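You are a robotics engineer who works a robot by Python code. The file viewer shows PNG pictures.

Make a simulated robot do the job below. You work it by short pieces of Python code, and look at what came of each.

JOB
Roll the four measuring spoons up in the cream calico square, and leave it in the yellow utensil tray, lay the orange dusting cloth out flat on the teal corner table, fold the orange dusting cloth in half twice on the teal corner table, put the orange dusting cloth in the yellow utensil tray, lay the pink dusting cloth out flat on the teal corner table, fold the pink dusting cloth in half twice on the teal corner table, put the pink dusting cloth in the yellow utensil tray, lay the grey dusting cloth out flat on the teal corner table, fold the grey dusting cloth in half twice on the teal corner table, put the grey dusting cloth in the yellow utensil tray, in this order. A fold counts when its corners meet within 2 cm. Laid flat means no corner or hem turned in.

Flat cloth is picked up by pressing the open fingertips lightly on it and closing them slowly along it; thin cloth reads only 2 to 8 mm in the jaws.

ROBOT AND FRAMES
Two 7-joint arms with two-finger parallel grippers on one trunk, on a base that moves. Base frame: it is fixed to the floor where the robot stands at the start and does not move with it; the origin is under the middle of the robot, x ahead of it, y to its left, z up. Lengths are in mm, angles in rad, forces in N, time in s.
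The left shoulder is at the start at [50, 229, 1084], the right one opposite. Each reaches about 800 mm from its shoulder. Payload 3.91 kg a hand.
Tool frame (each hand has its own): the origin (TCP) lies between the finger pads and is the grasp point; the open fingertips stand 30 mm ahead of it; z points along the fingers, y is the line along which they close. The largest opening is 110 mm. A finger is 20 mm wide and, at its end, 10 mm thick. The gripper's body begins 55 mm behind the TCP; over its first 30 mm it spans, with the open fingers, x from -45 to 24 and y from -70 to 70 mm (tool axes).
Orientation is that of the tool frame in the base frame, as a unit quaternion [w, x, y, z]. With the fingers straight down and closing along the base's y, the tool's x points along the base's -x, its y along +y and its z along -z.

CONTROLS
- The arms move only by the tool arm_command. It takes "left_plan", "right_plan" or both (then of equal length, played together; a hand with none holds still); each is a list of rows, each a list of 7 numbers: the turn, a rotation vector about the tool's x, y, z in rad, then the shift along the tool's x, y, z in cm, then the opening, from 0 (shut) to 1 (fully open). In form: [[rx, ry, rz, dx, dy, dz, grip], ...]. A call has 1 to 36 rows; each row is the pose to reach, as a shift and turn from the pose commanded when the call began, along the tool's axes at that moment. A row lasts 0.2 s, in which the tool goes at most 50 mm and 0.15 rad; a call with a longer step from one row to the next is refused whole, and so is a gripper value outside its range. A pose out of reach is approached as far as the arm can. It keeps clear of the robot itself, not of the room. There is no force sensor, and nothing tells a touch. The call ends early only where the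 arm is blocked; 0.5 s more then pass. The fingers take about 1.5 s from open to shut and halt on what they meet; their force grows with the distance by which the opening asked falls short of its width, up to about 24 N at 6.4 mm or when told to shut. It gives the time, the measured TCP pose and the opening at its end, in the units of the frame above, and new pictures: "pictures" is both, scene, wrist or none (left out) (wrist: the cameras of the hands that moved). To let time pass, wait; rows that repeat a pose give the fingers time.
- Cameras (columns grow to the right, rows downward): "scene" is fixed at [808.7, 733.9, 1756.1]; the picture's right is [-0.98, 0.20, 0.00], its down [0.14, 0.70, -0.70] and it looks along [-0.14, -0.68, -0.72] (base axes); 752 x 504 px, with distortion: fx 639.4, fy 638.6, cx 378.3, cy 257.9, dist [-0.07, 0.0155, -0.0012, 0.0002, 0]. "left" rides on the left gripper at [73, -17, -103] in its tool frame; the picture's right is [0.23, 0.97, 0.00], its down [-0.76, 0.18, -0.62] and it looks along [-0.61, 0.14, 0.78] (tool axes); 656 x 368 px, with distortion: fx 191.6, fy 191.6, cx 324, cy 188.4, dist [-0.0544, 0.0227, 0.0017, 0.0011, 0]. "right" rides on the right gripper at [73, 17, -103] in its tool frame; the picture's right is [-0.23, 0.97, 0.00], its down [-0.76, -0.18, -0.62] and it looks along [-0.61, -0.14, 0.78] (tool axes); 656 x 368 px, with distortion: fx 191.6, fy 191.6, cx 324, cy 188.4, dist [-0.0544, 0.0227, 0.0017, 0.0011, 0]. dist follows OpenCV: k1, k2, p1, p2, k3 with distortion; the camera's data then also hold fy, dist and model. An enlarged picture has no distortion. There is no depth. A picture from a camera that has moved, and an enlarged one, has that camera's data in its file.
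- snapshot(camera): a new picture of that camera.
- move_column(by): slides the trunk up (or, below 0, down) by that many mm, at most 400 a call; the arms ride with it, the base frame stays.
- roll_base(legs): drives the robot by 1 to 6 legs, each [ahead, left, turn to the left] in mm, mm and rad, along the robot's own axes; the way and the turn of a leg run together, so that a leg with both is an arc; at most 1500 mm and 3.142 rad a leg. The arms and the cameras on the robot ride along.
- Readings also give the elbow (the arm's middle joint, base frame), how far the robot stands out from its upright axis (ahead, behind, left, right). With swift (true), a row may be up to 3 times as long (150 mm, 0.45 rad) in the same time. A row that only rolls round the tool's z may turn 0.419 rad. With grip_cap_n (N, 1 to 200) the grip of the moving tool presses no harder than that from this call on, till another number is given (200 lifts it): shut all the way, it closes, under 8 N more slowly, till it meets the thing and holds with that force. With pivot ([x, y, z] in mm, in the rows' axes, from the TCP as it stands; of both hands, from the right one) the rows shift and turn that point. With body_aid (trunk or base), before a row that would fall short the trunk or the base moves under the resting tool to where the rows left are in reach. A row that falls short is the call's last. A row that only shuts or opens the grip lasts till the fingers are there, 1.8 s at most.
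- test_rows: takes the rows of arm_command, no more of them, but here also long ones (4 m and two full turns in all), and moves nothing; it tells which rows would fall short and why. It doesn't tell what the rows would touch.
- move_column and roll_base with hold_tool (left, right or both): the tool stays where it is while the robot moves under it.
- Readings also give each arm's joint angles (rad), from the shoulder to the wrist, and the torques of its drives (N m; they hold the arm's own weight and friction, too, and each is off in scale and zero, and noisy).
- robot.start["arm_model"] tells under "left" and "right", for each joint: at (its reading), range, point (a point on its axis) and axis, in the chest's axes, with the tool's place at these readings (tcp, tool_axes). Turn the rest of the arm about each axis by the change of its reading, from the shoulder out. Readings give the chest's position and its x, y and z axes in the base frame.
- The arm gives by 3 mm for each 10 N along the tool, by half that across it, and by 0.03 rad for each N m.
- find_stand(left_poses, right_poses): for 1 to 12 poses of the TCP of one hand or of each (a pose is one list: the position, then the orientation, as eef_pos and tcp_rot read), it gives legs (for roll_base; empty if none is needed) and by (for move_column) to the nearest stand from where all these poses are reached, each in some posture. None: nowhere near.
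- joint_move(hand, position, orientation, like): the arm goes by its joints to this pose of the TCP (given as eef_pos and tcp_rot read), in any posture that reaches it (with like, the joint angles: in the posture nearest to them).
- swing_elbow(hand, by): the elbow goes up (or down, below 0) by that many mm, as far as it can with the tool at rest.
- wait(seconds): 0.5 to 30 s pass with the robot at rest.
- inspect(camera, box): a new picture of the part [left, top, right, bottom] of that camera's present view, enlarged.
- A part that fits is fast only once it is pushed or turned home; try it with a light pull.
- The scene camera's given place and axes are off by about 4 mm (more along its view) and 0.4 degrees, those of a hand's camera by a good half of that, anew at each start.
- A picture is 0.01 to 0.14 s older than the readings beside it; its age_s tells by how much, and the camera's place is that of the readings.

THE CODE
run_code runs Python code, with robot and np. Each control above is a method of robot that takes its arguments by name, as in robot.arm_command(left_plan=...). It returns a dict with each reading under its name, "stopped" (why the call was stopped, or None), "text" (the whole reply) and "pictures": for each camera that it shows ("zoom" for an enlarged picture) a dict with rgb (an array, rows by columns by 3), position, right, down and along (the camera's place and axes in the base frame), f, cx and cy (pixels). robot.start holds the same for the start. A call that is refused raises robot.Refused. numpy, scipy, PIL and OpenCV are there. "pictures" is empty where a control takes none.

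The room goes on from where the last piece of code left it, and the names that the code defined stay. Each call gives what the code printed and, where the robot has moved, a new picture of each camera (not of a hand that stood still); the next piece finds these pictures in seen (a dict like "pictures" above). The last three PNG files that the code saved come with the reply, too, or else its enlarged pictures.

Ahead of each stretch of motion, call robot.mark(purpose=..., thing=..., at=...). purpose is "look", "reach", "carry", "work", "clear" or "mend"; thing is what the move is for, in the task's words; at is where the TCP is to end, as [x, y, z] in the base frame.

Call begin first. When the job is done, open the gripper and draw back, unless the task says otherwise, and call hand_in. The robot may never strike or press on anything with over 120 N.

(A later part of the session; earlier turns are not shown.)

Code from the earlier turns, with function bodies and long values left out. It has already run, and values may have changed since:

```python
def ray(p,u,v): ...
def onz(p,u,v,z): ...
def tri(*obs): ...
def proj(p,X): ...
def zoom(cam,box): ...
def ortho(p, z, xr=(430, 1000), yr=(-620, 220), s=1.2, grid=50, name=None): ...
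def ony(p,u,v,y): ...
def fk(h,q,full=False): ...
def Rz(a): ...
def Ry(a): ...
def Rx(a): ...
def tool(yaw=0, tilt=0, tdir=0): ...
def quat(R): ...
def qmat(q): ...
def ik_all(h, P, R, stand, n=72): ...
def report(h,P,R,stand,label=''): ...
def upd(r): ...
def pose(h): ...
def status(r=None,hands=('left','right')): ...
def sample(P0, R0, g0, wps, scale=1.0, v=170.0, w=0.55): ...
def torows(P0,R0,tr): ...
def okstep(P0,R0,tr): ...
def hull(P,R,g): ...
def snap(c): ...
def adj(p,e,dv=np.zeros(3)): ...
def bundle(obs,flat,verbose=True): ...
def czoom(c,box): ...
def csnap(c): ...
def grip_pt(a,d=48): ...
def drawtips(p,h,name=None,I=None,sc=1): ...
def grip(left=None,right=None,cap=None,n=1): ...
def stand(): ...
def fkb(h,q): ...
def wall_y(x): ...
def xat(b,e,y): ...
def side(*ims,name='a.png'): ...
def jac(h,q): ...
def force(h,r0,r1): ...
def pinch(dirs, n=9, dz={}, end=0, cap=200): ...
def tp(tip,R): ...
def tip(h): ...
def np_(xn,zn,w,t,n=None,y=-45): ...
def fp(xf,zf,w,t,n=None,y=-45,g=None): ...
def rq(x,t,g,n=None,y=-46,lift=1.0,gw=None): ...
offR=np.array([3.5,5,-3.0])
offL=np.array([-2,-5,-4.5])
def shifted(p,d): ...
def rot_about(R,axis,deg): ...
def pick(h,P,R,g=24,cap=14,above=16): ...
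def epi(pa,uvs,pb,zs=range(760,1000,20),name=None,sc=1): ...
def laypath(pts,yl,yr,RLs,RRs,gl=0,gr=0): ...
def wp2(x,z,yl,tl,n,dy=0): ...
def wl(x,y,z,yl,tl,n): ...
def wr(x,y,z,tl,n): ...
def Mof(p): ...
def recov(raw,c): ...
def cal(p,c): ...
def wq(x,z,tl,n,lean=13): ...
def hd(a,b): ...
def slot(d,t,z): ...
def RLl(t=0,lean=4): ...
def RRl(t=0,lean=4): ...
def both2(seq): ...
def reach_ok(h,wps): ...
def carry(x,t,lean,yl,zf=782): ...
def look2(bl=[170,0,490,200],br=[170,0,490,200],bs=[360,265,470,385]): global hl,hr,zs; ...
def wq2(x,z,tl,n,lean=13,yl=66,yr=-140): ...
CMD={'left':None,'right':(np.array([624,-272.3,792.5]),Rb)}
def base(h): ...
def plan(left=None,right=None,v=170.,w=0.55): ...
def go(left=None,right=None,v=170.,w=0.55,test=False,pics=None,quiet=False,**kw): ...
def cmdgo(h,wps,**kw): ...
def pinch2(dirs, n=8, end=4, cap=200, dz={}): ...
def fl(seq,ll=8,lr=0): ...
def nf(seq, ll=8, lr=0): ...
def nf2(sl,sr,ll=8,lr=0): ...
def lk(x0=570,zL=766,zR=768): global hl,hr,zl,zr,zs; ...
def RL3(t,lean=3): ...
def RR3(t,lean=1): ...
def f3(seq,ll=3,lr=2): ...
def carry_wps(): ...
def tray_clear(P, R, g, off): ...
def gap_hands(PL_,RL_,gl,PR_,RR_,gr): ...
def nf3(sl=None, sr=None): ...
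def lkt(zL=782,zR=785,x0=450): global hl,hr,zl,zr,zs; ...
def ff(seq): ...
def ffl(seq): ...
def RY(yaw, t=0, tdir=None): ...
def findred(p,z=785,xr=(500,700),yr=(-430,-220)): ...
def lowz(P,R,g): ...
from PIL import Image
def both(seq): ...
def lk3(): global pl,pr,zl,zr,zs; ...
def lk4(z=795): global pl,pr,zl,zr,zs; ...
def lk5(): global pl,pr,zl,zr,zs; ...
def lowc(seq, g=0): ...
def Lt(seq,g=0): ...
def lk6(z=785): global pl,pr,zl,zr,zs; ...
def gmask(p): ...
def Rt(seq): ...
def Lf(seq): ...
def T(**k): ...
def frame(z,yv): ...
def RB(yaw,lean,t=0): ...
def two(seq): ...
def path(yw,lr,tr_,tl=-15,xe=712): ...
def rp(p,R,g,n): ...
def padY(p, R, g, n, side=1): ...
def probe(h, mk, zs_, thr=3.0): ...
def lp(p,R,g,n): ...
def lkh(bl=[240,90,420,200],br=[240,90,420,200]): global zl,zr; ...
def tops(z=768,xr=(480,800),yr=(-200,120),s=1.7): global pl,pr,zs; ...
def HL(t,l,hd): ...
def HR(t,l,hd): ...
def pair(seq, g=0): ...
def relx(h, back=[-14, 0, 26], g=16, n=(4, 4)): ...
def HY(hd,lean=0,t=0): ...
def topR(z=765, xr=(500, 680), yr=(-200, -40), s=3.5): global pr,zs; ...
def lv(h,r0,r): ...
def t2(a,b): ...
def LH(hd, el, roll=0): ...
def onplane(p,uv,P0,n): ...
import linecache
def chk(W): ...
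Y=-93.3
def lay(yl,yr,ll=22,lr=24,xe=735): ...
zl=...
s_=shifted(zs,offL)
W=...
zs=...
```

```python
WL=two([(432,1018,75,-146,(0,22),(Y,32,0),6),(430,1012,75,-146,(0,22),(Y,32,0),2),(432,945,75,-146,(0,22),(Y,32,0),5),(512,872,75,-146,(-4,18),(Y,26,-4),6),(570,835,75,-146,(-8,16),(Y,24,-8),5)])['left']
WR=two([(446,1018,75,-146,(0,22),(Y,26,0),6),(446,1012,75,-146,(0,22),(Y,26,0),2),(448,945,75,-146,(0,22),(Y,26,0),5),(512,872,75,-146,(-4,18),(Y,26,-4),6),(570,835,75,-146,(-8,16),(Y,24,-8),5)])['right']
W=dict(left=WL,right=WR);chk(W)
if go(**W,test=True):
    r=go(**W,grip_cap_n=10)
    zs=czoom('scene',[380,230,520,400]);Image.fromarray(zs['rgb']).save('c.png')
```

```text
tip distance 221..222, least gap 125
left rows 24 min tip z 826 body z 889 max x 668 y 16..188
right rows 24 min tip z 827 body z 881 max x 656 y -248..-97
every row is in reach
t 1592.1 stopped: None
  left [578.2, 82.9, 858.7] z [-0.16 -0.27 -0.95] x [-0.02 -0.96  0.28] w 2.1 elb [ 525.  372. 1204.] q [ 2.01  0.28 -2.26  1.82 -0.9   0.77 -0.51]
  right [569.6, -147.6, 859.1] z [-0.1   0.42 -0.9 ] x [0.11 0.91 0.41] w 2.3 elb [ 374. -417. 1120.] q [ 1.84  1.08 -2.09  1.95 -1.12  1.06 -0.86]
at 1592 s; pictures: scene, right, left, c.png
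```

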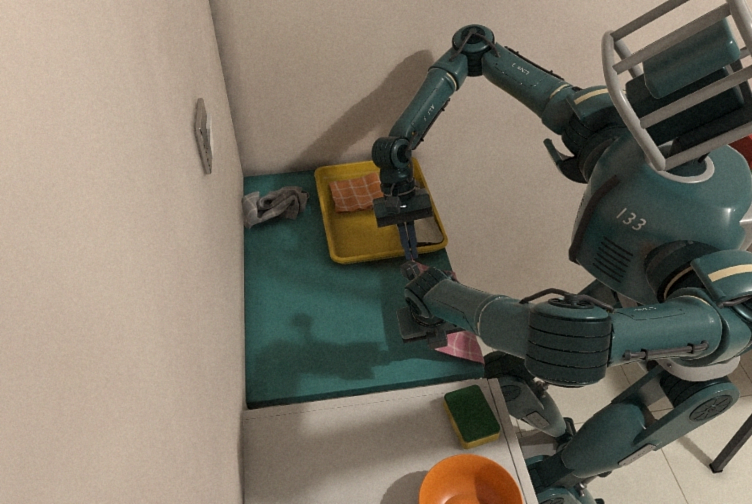

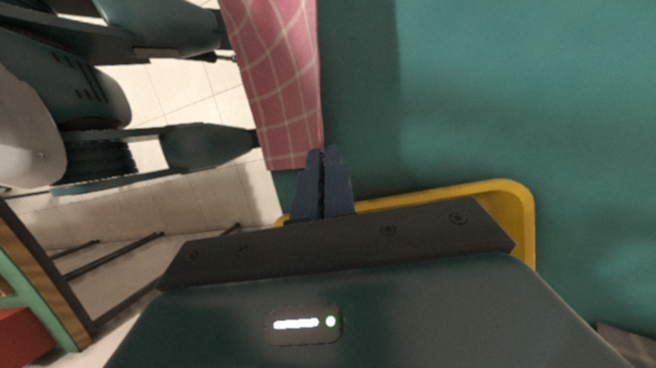

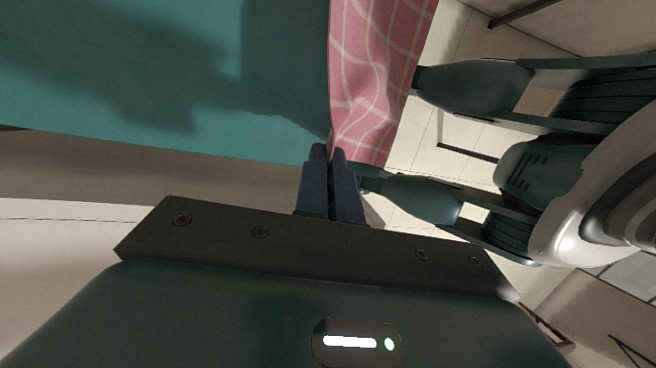

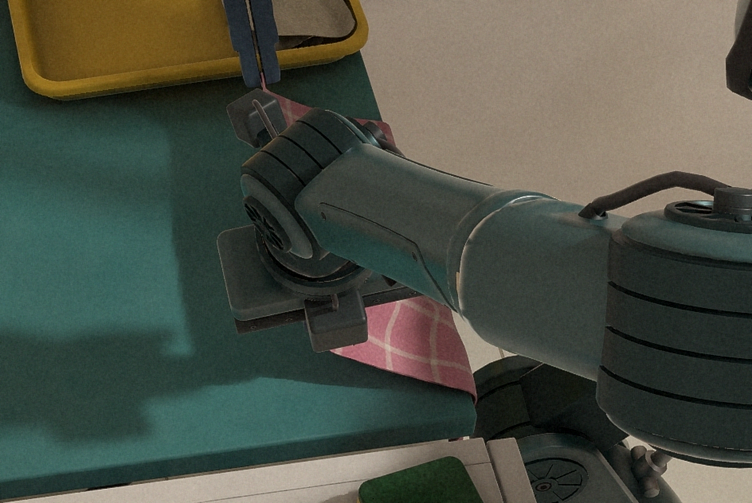

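```python
robot.mark(purpose='work',thing='pink dusting cloth',at=[746,-158,806])
W2=two([(650,806,72,-150,(-12,14),(Y,22,-12),6),(742,782,72,-150,(-16,12),(Y,20,-16),7)])
print([tray_clear(*w[:3],offR+np.array([-15,0,0])) for w in W2['right']])
if go(**W2,test=True):
    r=go(**W2,grip_cap_n=10)
    tops(768,(460,800),(-200,130),1.8)
```

```text
[(32.3, array([ 667., -160.,  800.])), (8.0, array([ 759., -165.,  776.]))]
left rows 13 min tip z 773 body z 829 max x 858 y -7..163
right rows 13 min tip z 773 body z 822 max x 848 y -253..-101
every row is in reach
t 1595.7 stopped: None
  left [753.7, 66.9, 804.8] z [-0.28 -0.19 -0.94] x [ 0.   -0.98  0.2 ] w 2.1 elb [ 541.  228. 1048.] q [ 1.48 -0.18 -2.13  0.32 -0.77  1.49 -1.15]
  right [745.6, -159.4, 806.0] z [-0.24  0.36 -0.9 ] x [0.15 0.93 0.33] w 2.3 elb [ 507. -275. 1065.] q [ 1.52  0.45 -1.97  0.76 -0.87  1.43 -1.32]
at 1596 s; pictures: scene, right, left, a.png
```

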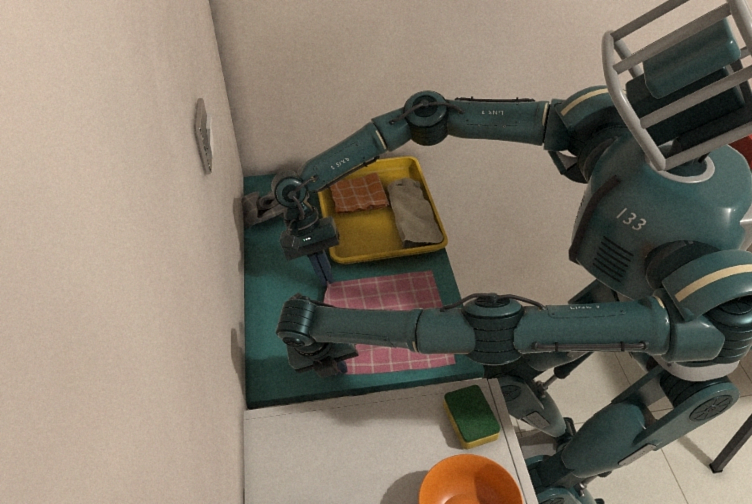

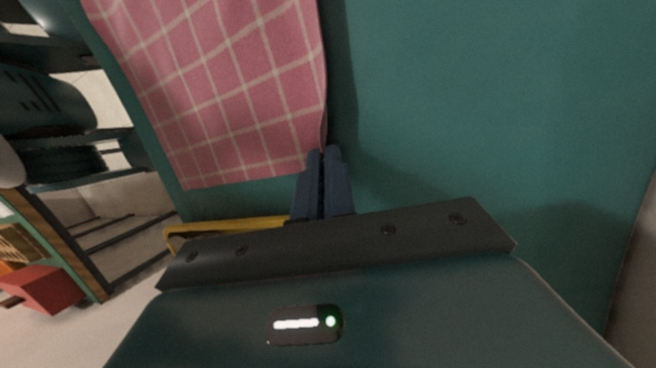

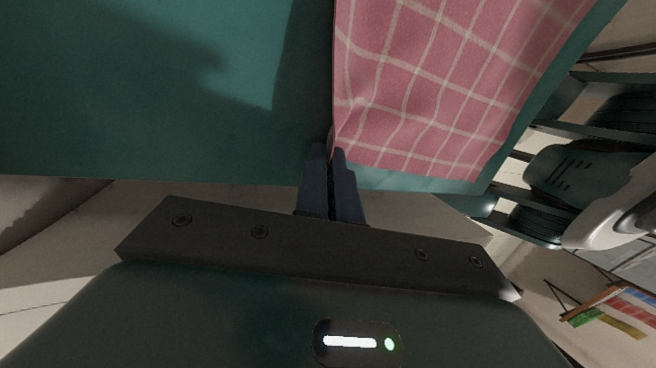

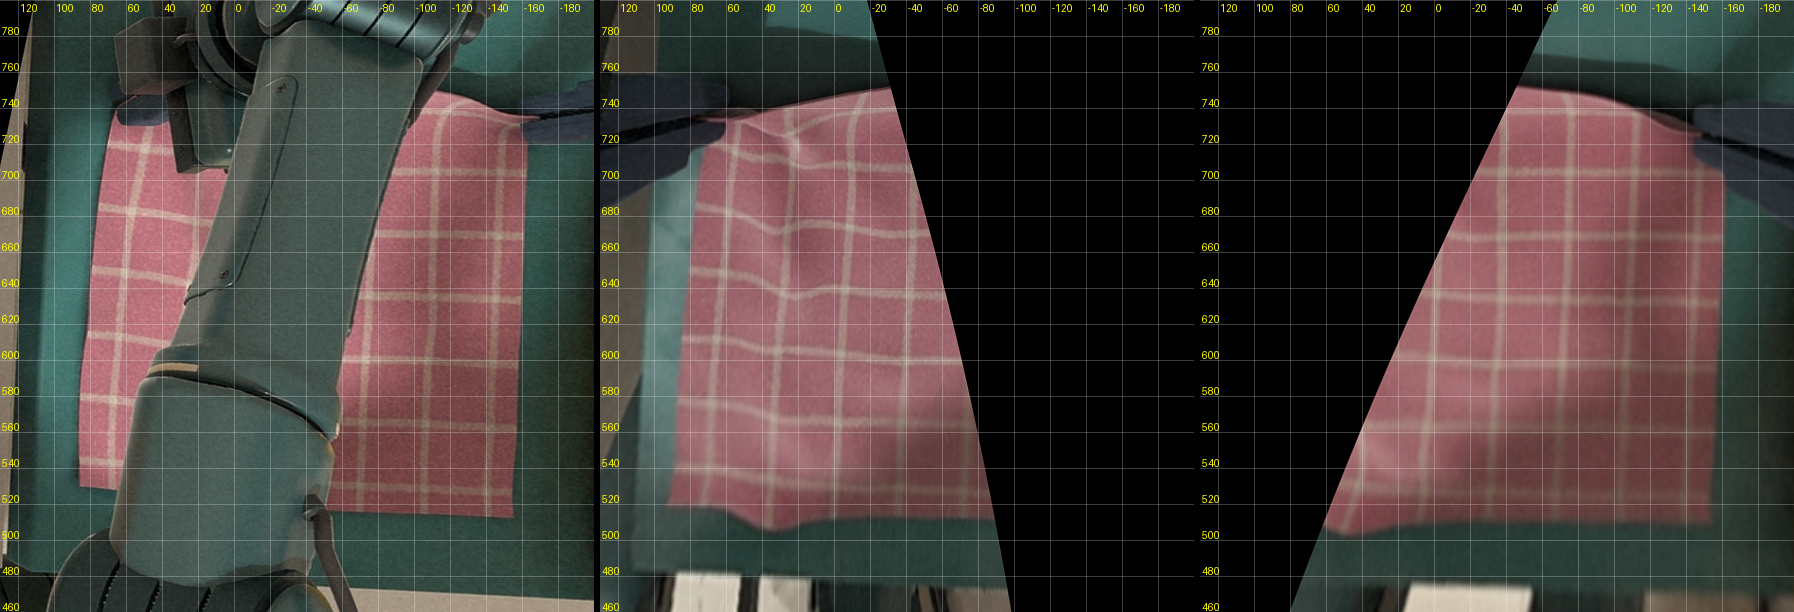

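```python
PL_,RL_=CMD['left'];PR_,RR_=CMD['right']
robot.mark(purpose='clear',thing='pink dusting cloth',at=[752,-150,850])
cl=RL_[:,1]*np.sign(RL_[0,1]);cr=RR_[:,1]*np.sign(RR_[0,1])
W=dict(left=[(PL_+cl*9+[0,0,4],RL_,22,4),(PL_+[20,6,28],RLl(-10,10),28,3),lp(np.array([752,66,825])+offL,RLl(0,4),28,3)],
       right=[(PR_+cr*9+[0,0,4],RR_,22,4),(PR_+[20,-4,28],RRl(-10,14),28,3),rp(np.array([740,-152,825])+offR,RRl(0,4),28,3)])
chk(W)
if go(**W,test=True):
    r=go(**W,grip_cap_n=200);robot.wait(seconds=2.5)
    tops(768,(460,800),(-200,130),1.8)
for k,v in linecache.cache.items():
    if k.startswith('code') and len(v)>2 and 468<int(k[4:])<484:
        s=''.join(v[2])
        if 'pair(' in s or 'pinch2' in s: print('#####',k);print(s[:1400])
```

```text
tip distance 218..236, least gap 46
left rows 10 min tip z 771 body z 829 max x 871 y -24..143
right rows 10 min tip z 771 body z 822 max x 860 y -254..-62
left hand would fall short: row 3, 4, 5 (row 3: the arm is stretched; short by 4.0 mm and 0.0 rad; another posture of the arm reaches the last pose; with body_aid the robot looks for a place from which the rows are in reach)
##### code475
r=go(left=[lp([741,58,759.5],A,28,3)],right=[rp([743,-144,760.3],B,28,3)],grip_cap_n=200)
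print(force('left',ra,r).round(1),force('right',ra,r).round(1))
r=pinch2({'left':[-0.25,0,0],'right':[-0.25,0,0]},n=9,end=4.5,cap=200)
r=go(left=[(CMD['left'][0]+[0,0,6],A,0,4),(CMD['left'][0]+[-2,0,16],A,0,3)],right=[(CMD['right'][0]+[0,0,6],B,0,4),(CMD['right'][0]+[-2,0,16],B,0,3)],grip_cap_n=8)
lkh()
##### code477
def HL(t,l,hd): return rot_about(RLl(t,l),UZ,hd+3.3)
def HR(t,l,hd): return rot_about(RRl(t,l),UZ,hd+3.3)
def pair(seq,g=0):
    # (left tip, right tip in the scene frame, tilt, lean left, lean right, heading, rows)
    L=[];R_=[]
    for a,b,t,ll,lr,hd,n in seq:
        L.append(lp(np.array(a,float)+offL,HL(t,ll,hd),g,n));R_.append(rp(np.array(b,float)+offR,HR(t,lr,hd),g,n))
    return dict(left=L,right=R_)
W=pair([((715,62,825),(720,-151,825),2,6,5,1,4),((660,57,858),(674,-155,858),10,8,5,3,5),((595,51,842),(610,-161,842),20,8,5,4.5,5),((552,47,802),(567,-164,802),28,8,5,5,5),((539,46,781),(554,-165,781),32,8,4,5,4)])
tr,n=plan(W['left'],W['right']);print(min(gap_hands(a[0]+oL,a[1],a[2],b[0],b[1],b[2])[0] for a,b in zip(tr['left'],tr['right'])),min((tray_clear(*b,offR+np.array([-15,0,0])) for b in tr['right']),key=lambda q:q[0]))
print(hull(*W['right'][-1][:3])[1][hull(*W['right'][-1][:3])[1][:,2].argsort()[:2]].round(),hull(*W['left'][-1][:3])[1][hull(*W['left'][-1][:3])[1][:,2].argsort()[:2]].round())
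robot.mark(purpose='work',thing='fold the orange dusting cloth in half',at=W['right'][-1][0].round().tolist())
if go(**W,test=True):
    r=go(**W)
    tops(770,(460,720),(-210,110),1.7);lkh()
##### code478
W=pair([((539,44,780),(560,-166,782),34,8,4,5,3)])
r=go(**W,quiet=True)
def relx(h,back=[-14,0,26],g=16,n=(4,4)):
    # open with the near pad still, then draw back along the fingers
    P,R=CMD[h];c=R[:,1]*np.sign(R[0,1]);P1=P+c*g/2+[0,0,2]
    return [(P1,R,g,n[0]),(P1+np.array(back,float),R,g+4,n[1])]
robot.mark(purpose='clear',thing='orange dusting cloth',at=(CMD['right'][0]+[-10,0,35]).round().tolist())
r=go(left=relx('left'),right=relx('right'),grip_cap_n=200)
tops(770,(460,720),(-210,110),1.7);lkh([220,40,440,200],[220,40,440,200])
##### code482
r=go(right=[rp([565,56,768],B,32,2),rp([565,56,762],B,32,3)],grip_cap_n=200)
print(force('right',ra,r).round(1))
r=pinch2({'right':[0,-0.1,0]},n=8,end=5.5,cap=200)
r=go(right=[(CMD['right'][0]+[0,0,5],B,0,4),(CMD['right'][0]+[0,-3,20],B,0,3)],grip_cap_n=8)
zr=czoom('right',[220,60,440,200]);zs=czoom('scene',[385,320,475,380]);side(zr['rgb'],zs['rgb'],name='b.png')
at 1596 s; pictures: scene
```

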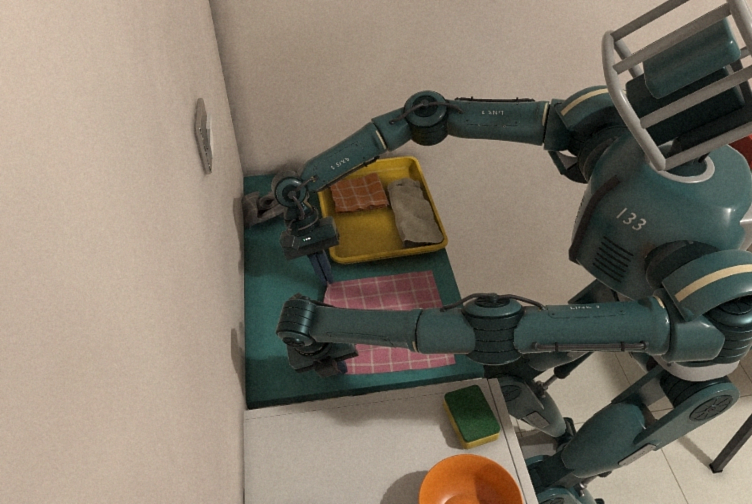

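```python
tl=tip('left');tr_=tip('right')
W=dict(left=[lp(tl+[9,0,3],RLl(-10,12),22,4),lp(tl+[16,4,24],RLl(-3,8),28,3),lp(np.array([752,66,825])+offL,RLl(0,4),28,3)],
       right=[rp(tr_+[9,0,3],RRl(-12,18),22,4),rp(tr_+[16,-3,24],RRl(-5,12),28,3),rp(np.array([740,-152,825])+offR,RRl(0,4),28,3)])
chk(W)
if go(**W,test=True):
    r=go(**W,grip_cap_n=200);robot.wait(seconds=2.5)
    tops(768,(460,800),(-200,130),1.8)
    zs=czoom('scene',[300,250,480,390]);Image.fromarray(zs['rgb']).save('c.png')
```

```text
tip distance 218..227, least gap 46
left rows 10 min tip z 772 body z 831 max x 858 y -24..141
right rows 10 min tip z 773 body z 823 max x 848 y -252..-62
every row is in reach
t 1598.3 stopped: None
  left [750.0, 63.5, 849.4] z [-0.01 -0.07 -1.  ] x [-0.05 -1.    0.07] w 27.8 elb [ 549.  279. 1133.] q [ 1.76 -0.01 -2.18  0.95 -0.97  1.17 -0.8 ]
  right [742.8, -148.5, 852.0] z [ 0.    0.07 -1.  ] x [0.06 1.   0.07] w 27.8 elb [ 491. -296. 1139.] q [ 1.81  0.52 -2.15  1.25 -1.15  1.18 -0.98]
at 1601 s; pictures: scene, right, left, a.png, c.png
```

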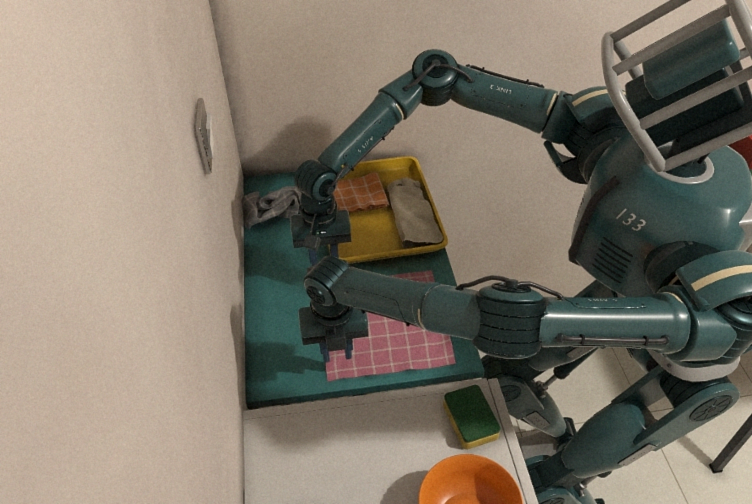

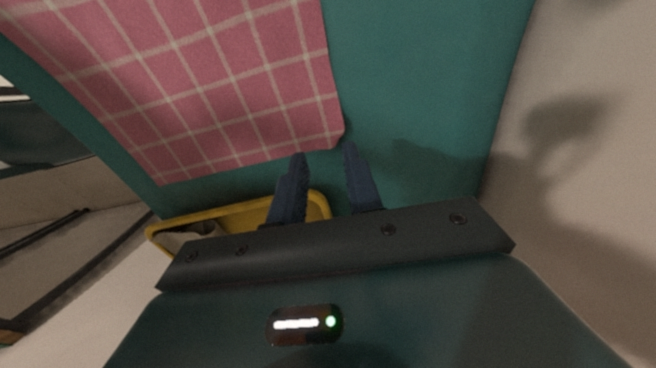

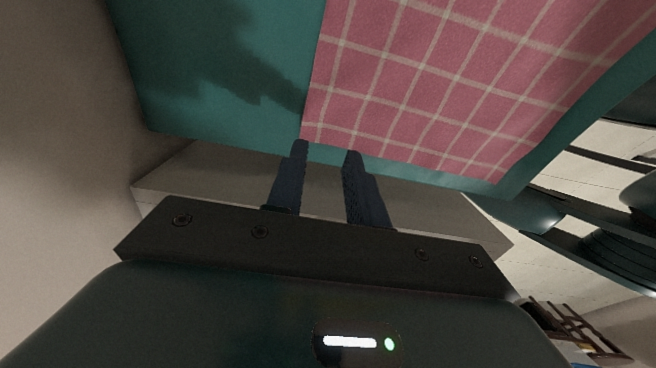

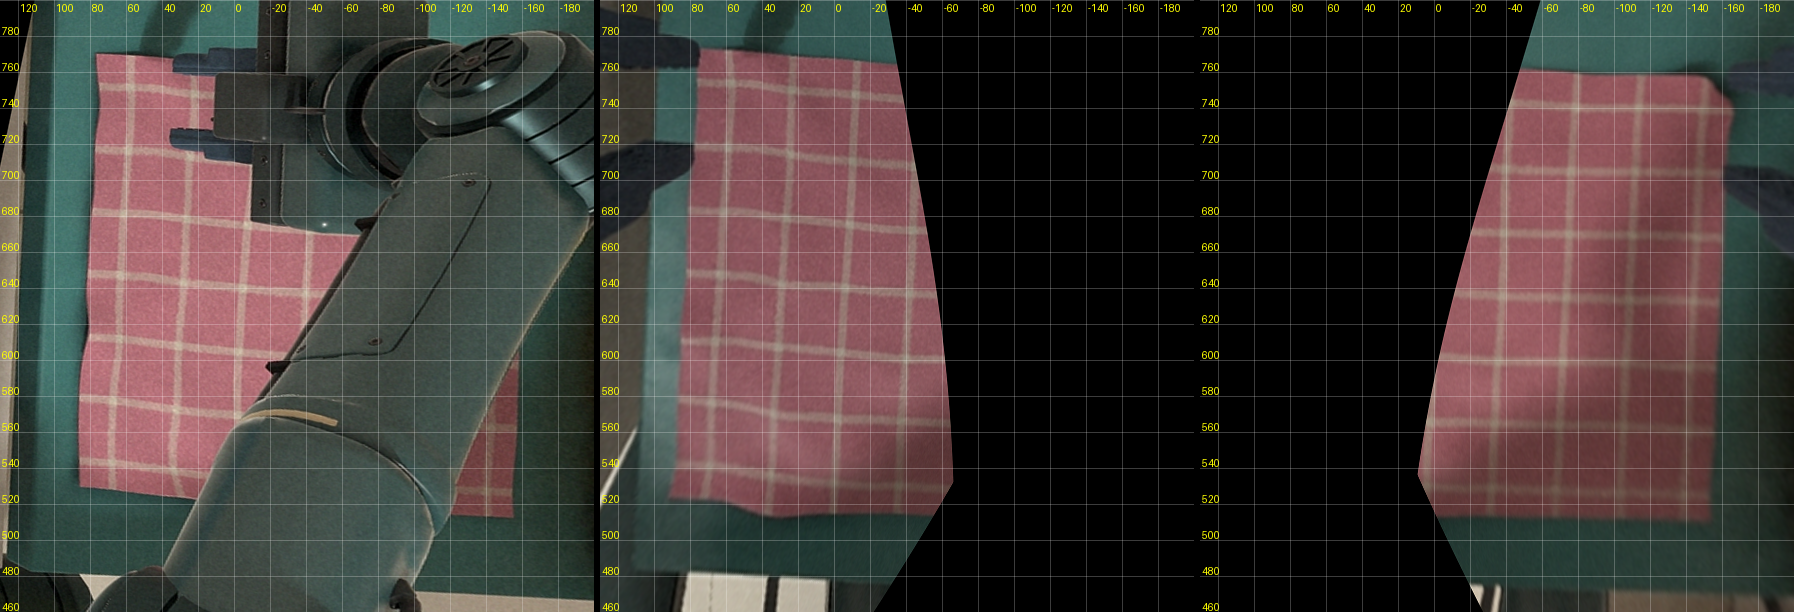

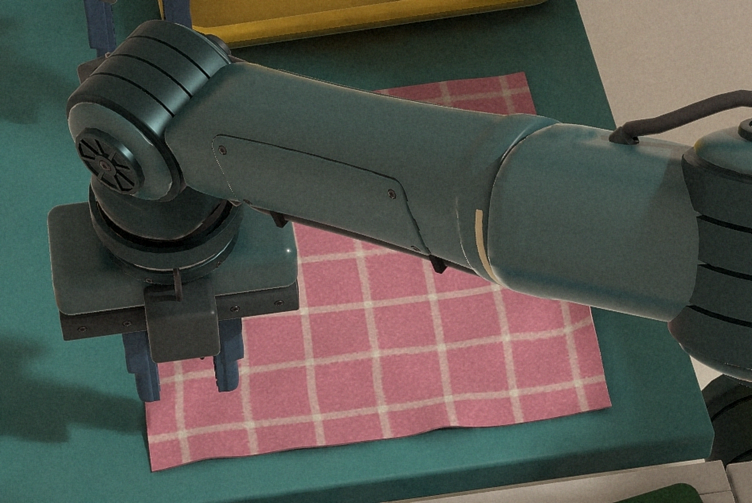

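```python
zr=czoom('right',[315,115,365,160]);zs=czoom('scene',[305,265,345,300]);side(zr['rgb'],zs['rgb'],name='b.png')
```

```text
at 1601 s; pictures: b.png
```

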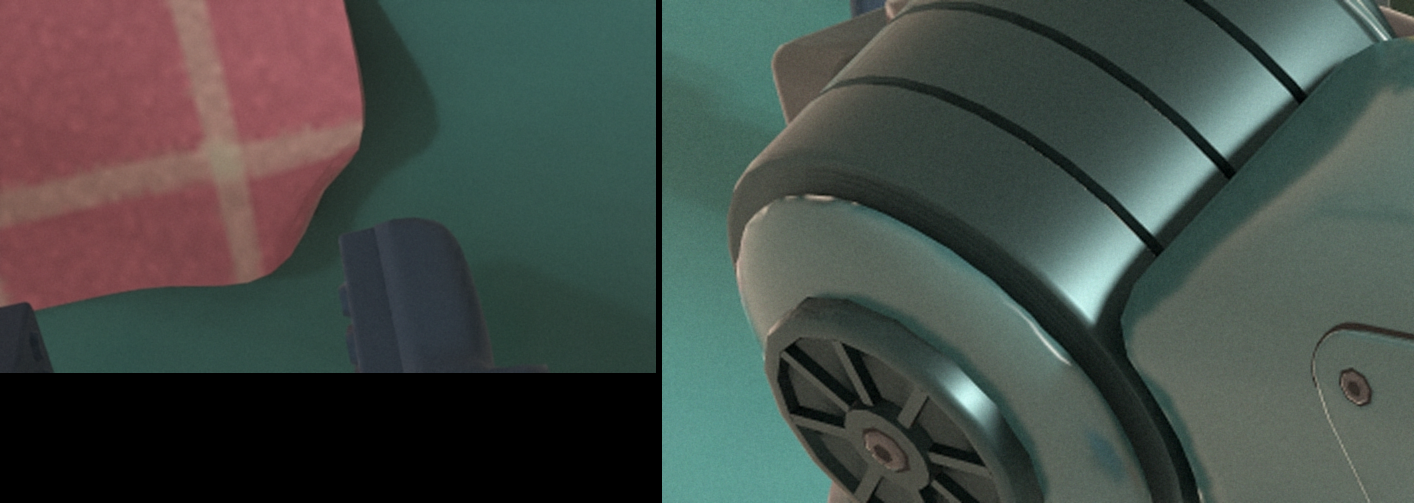

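```python
robot.mark(purpose='mend',thing='pink dusting cloth',at=[722,-130,794])
B=RRl(0,4)
r0=go(right=[rp([730,-136,795],B,8,4),rp([724,-132,772],B,3,3)],grip_cap_n=200,quiet=True)
r1=go(right=[rp([724,-132,763.3],B,3,2)],grip_cap_n=200,quiet=True);lv('right',r0,r1)
r1=go(right=[rp([715,-124,763.3],B,3,3)],grip_cap_n=200,quiet=True);lv('right',r0,r1)
za=czoom('right',[300,110,400,185])
r=go(right=[rp([723,-131,763.3],B,3,3),rp([724,-132,775],B,6,2),rp([738,-145,812],B,28,4)],grip_cap_n=200)
zr=czoom('right',[300,100,400,175]);side(za['rgb'],zr['rgb'],name='b.png')
tops(768,(460,800),(-200,130),1.8)
```

```text
lean 0.12 centre z 766.18  +y finger 766.19  -y finger 766.17  F 8.7
  lean 0.21 centre z 766.08  +y finger 766.09  -y finger 766.06  F 6.1
t 1607.1 stopped: None
  right [737.5, -145.6, 842.7] z [ 0.    0.07 -1.  ] x [0.05 1.   0.07] w 28.1 elb [ 490. -302. 1129.] q [ 1.76  0.54 -2.1   1.27 -1.21  1.18 -0.94]
at 1607 s; pictures: scene, right, b.png, a.png
```

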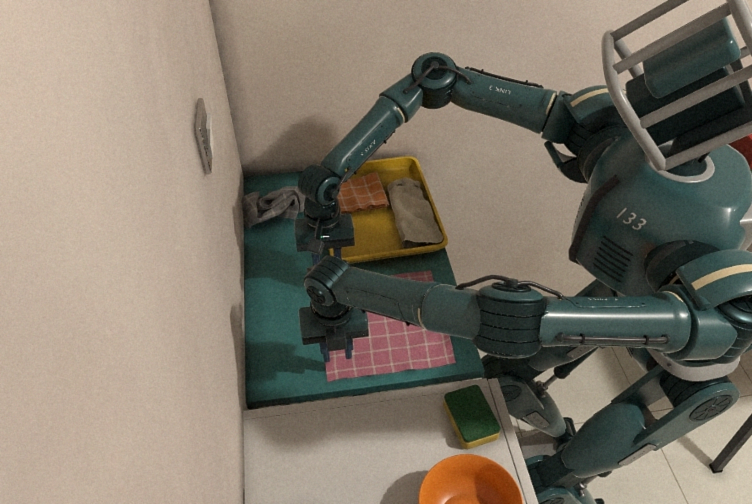

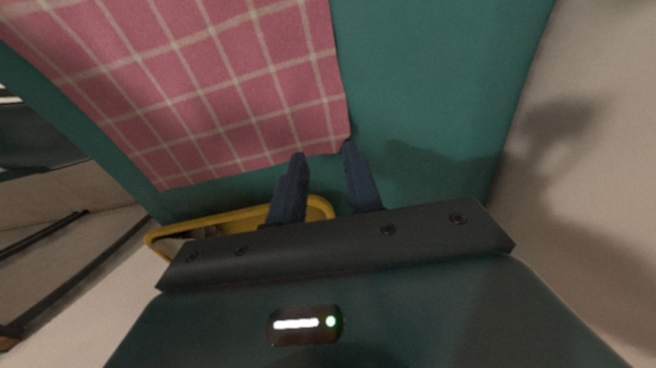

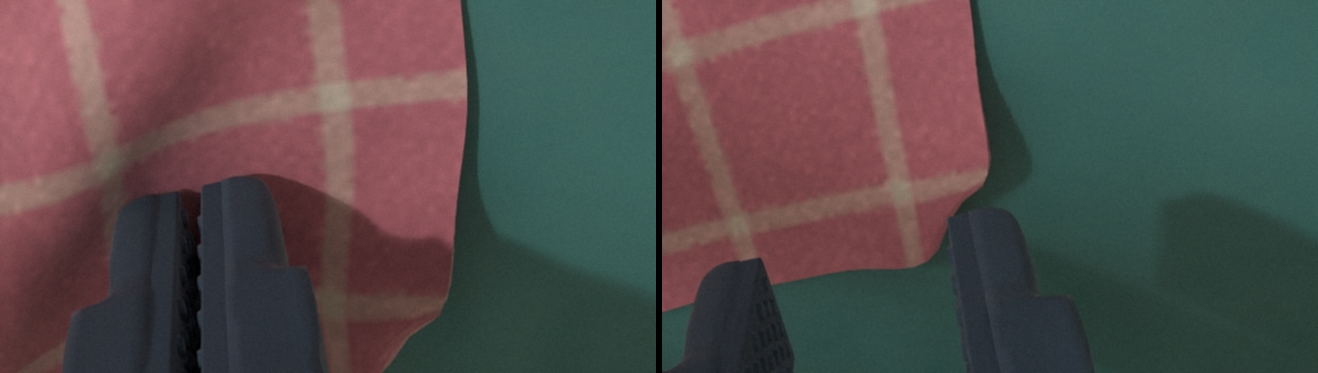

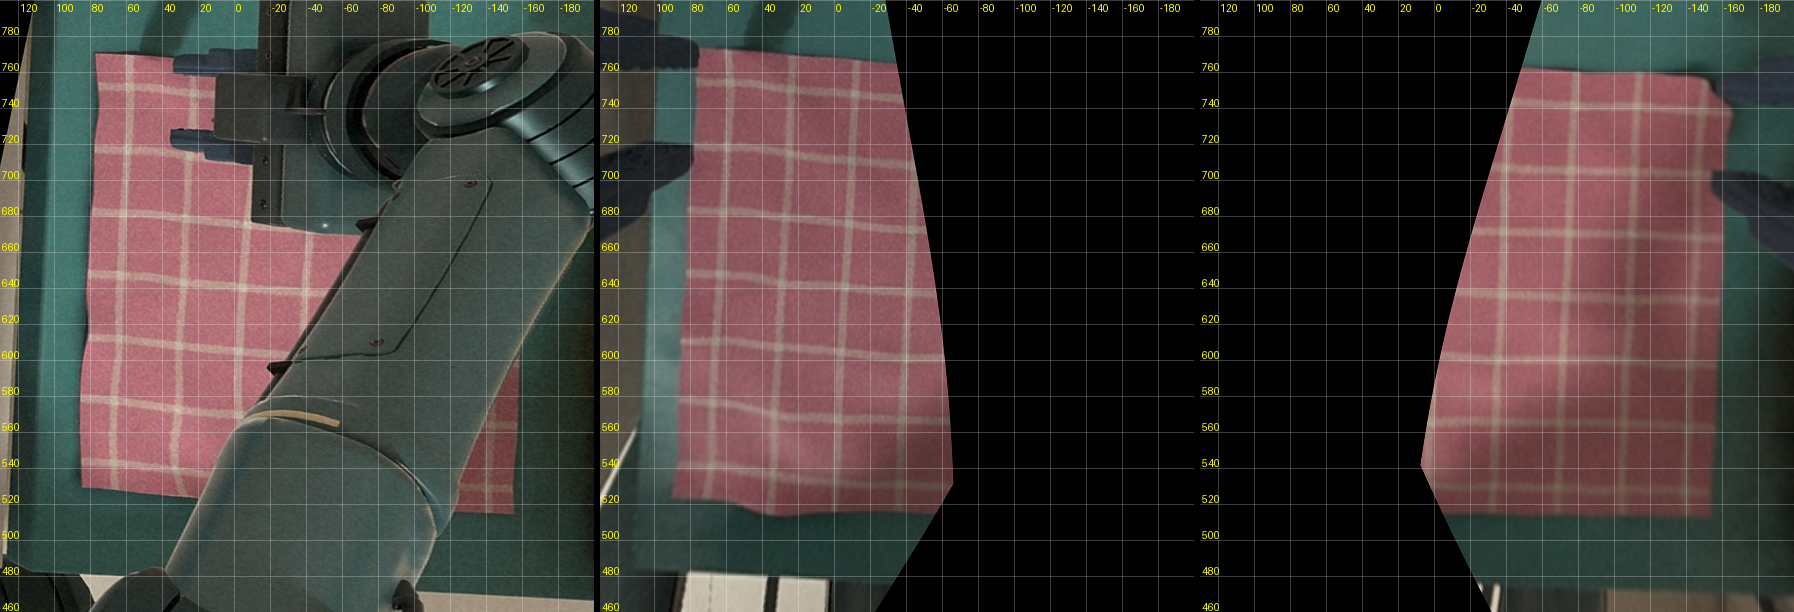

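```python
robot.mark(purpose='mend',thing='pink dusting cloth',at=[750,-128,794])
B=RRl(-1.5,4)
r0=go(right=[rp([750.5,-129,785],B,28,3),rp([750.5,-129,771],B,28,2)],grip_cap_n=200,quiet=True)
r1=go(right=[rp([750.5,-129,761.8],B,28,3)],grip_cap_n=200,quiet=True);lv('right',r0,r1)
za=czoom('right',[280,110,400,195])
r=pinch2({'right':[-0.4,0,0]},n=8,end=4.5,cap=200)
r=go(right=[(CMD['right'][0]+[0,0,5],B,0,3),(CMD['right'][0]+[-3,0,24],RRl(-8,4),0,3)],grip_cap_n=8)
zr=czoom('right',[280,110,400,195]);side(za['rgb'],zr['rgb'],name='b.png')
```

```text
lean -1.50 centre z 765.58  +y finger 765.13  -y finger 766.03  F 11.4
t 1611.2 stopped: None
  right [743.2, -129.6, 795.9] z [-0.02  0.07 -1.  ] x [0.06 1.   0.07] w 4.1 elb [ 505. -281. 1100.] q [ 1.65  0.46 -2.09  1.17 -1.22  1.13 -0.96]
t 1612.8 stopped: None
  right [738.8, -130.0, 815.5] z [-0.14  0.08 -0.99] x [0.07 1.   0.07] w 2.5 elb [ 509. -270. 1101.] q [ 1.66  0.43 -2.06  1.07 -1.13  1.3  -1.02]
at 1613 s; pictures: scene, right, b.png
```

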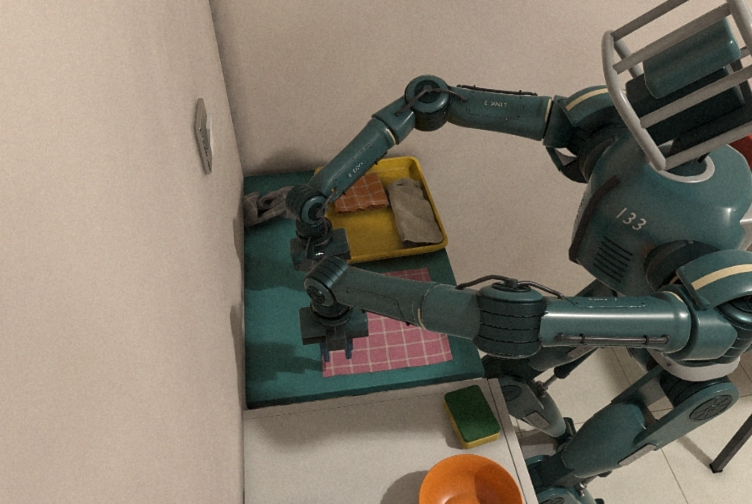

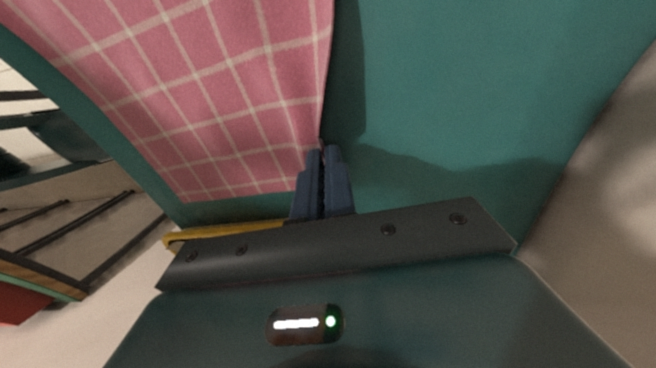

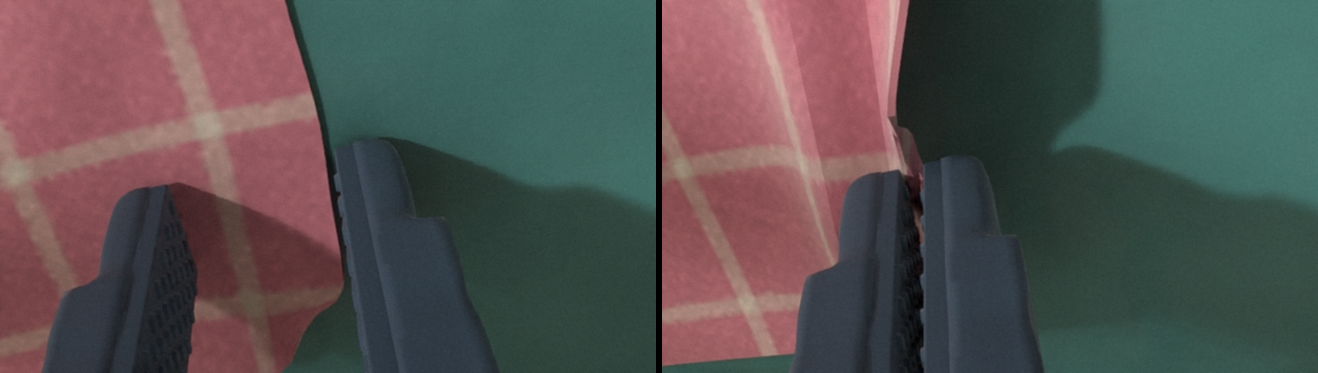

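```python
t_=tip('right')
r=go(right=[rp(t_+[4,0,2],RRl(-8,4),0,2)],grip_cap_n=8,quiet=True)
r=go(right=[rp(t_+[14,0,4],RRl(-6,4),26,4),rp(t_+[18,-4,20],RRl(-3,4),30,2),rp([752,-150,815],RRl(-1.5,4),28,3)],grip_cap_n=200)
zr=czoom('right',[280,100,400,185]);Image.fromarray(zr['rgb']).save('b.png')
tops(768,(460,800),(-200,130),1.8)
```

```text
t 1615.9 stopped: None
  right [752.8, -150.9, 844.8] z [-0.02  0.07 -1.  ] x [0.06 1.   0.07] w 27.6 elb [ 499. -288. 1124.] q [ 1.74  0.49 -2.09  1.14 -1.16  1.23 -1.02]
at 1616 s; pictures: scene, right, b.png, a.png
```

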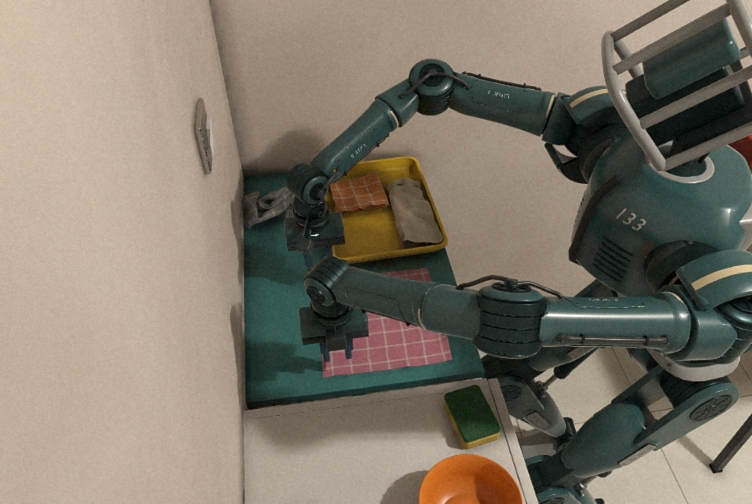

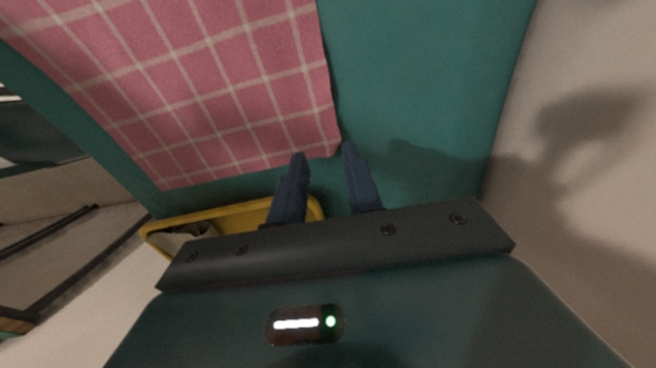

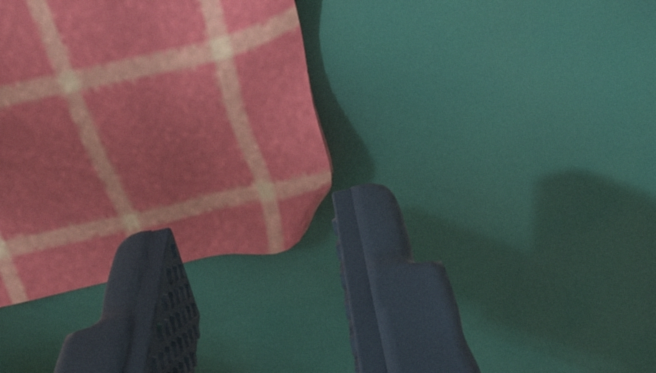

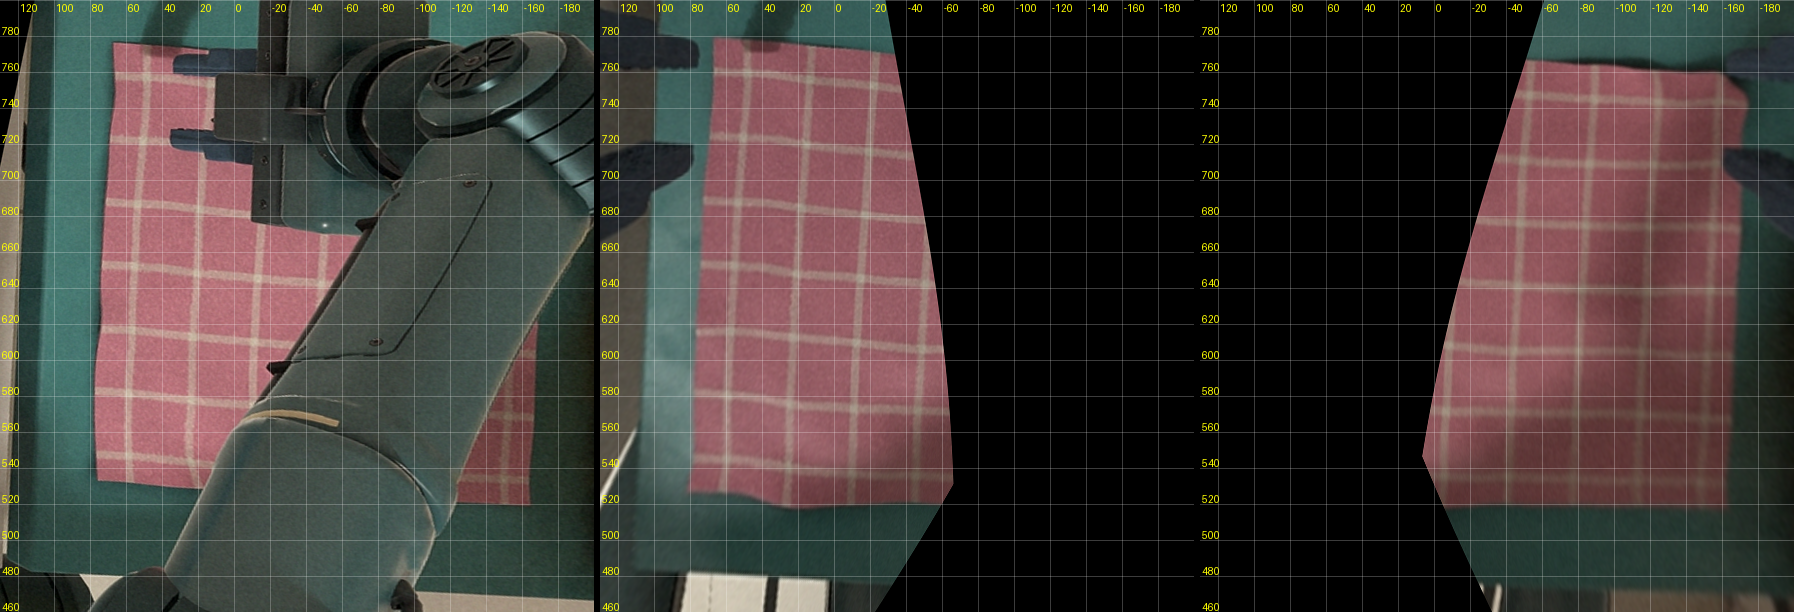

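```python
robot.mark(purpose='mend',thing='pink dusting cloth',at=[741,-148,794])
B=RRl(0,2)
r0=go(right=[rp([759,-166,792],B,6,4),rp([759,-166,779],B,3,2)],grip_cap_n=200,quiet=True)
r1=go(right=[rp([757,-164,775],B,3,2),rp([751,-158,772.5],B,3,2),rp([745,-152,769],B,3,2),rp([740,-147,763],B,3,3)],grip_cap_n=200,quiet=True);lv('right',r0,r1)
za=czoom('right',[280,110,400,195])
r=go(right=[rp([740,-147,775],B,4,2),rp([746,-152,812],RRl(-1.5,4),28,4)],grip_cap_n=200)
zr=czoom('right',[280,100,400,185]);side(za['rgb'],zr['rgb'],name='b.png')
```

```text
lean 0.02 centre z 766.42  +y finger 766.42  -y finger 766.42  F 7.1
t 1621.8 stopped: None
  right [746.5, -153.2, 842.6] z [-0.03  0.07 -1.  ] x [0.06 1.   0.07] w 28.3 elb [ 495. -296. 1122.] q [ 1.74  0.52 -2.08  1.18 -1.18  1.23 -1.  ]
at 1622 s; pictures: scene, right, b.png
```

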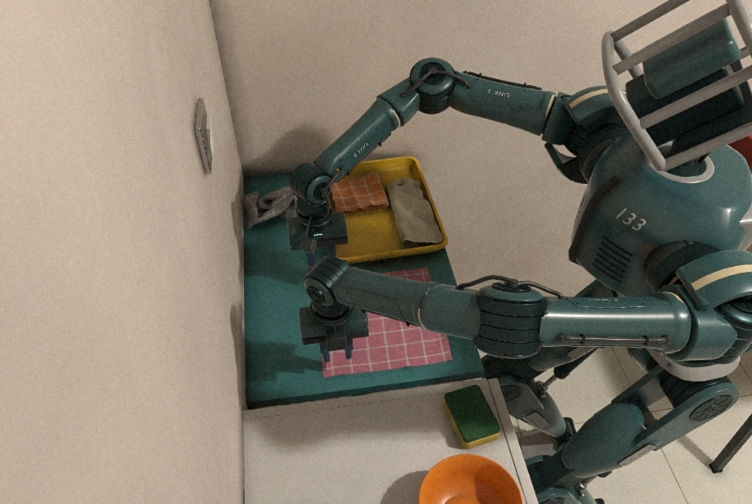

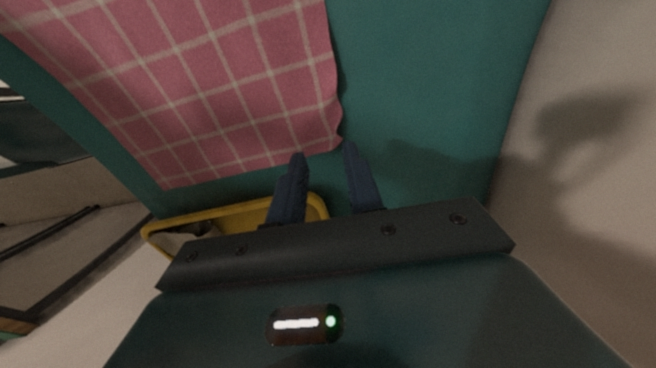

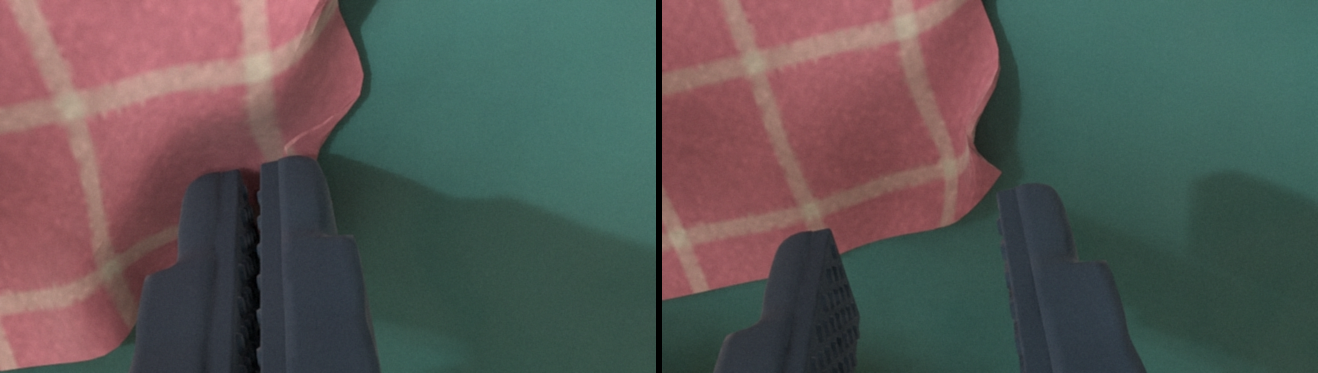

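```python
zr=czoom('right',[305,100,365,165]);o=ortho(zr,765,(690,790),(-190,-80),5,grid=10);side(zr['rgb'],o,name='b.png')
tops(768,(460,800),(-200,130),1.8)
```

```text
at 1622 s; pictures: b.png, a.png
```

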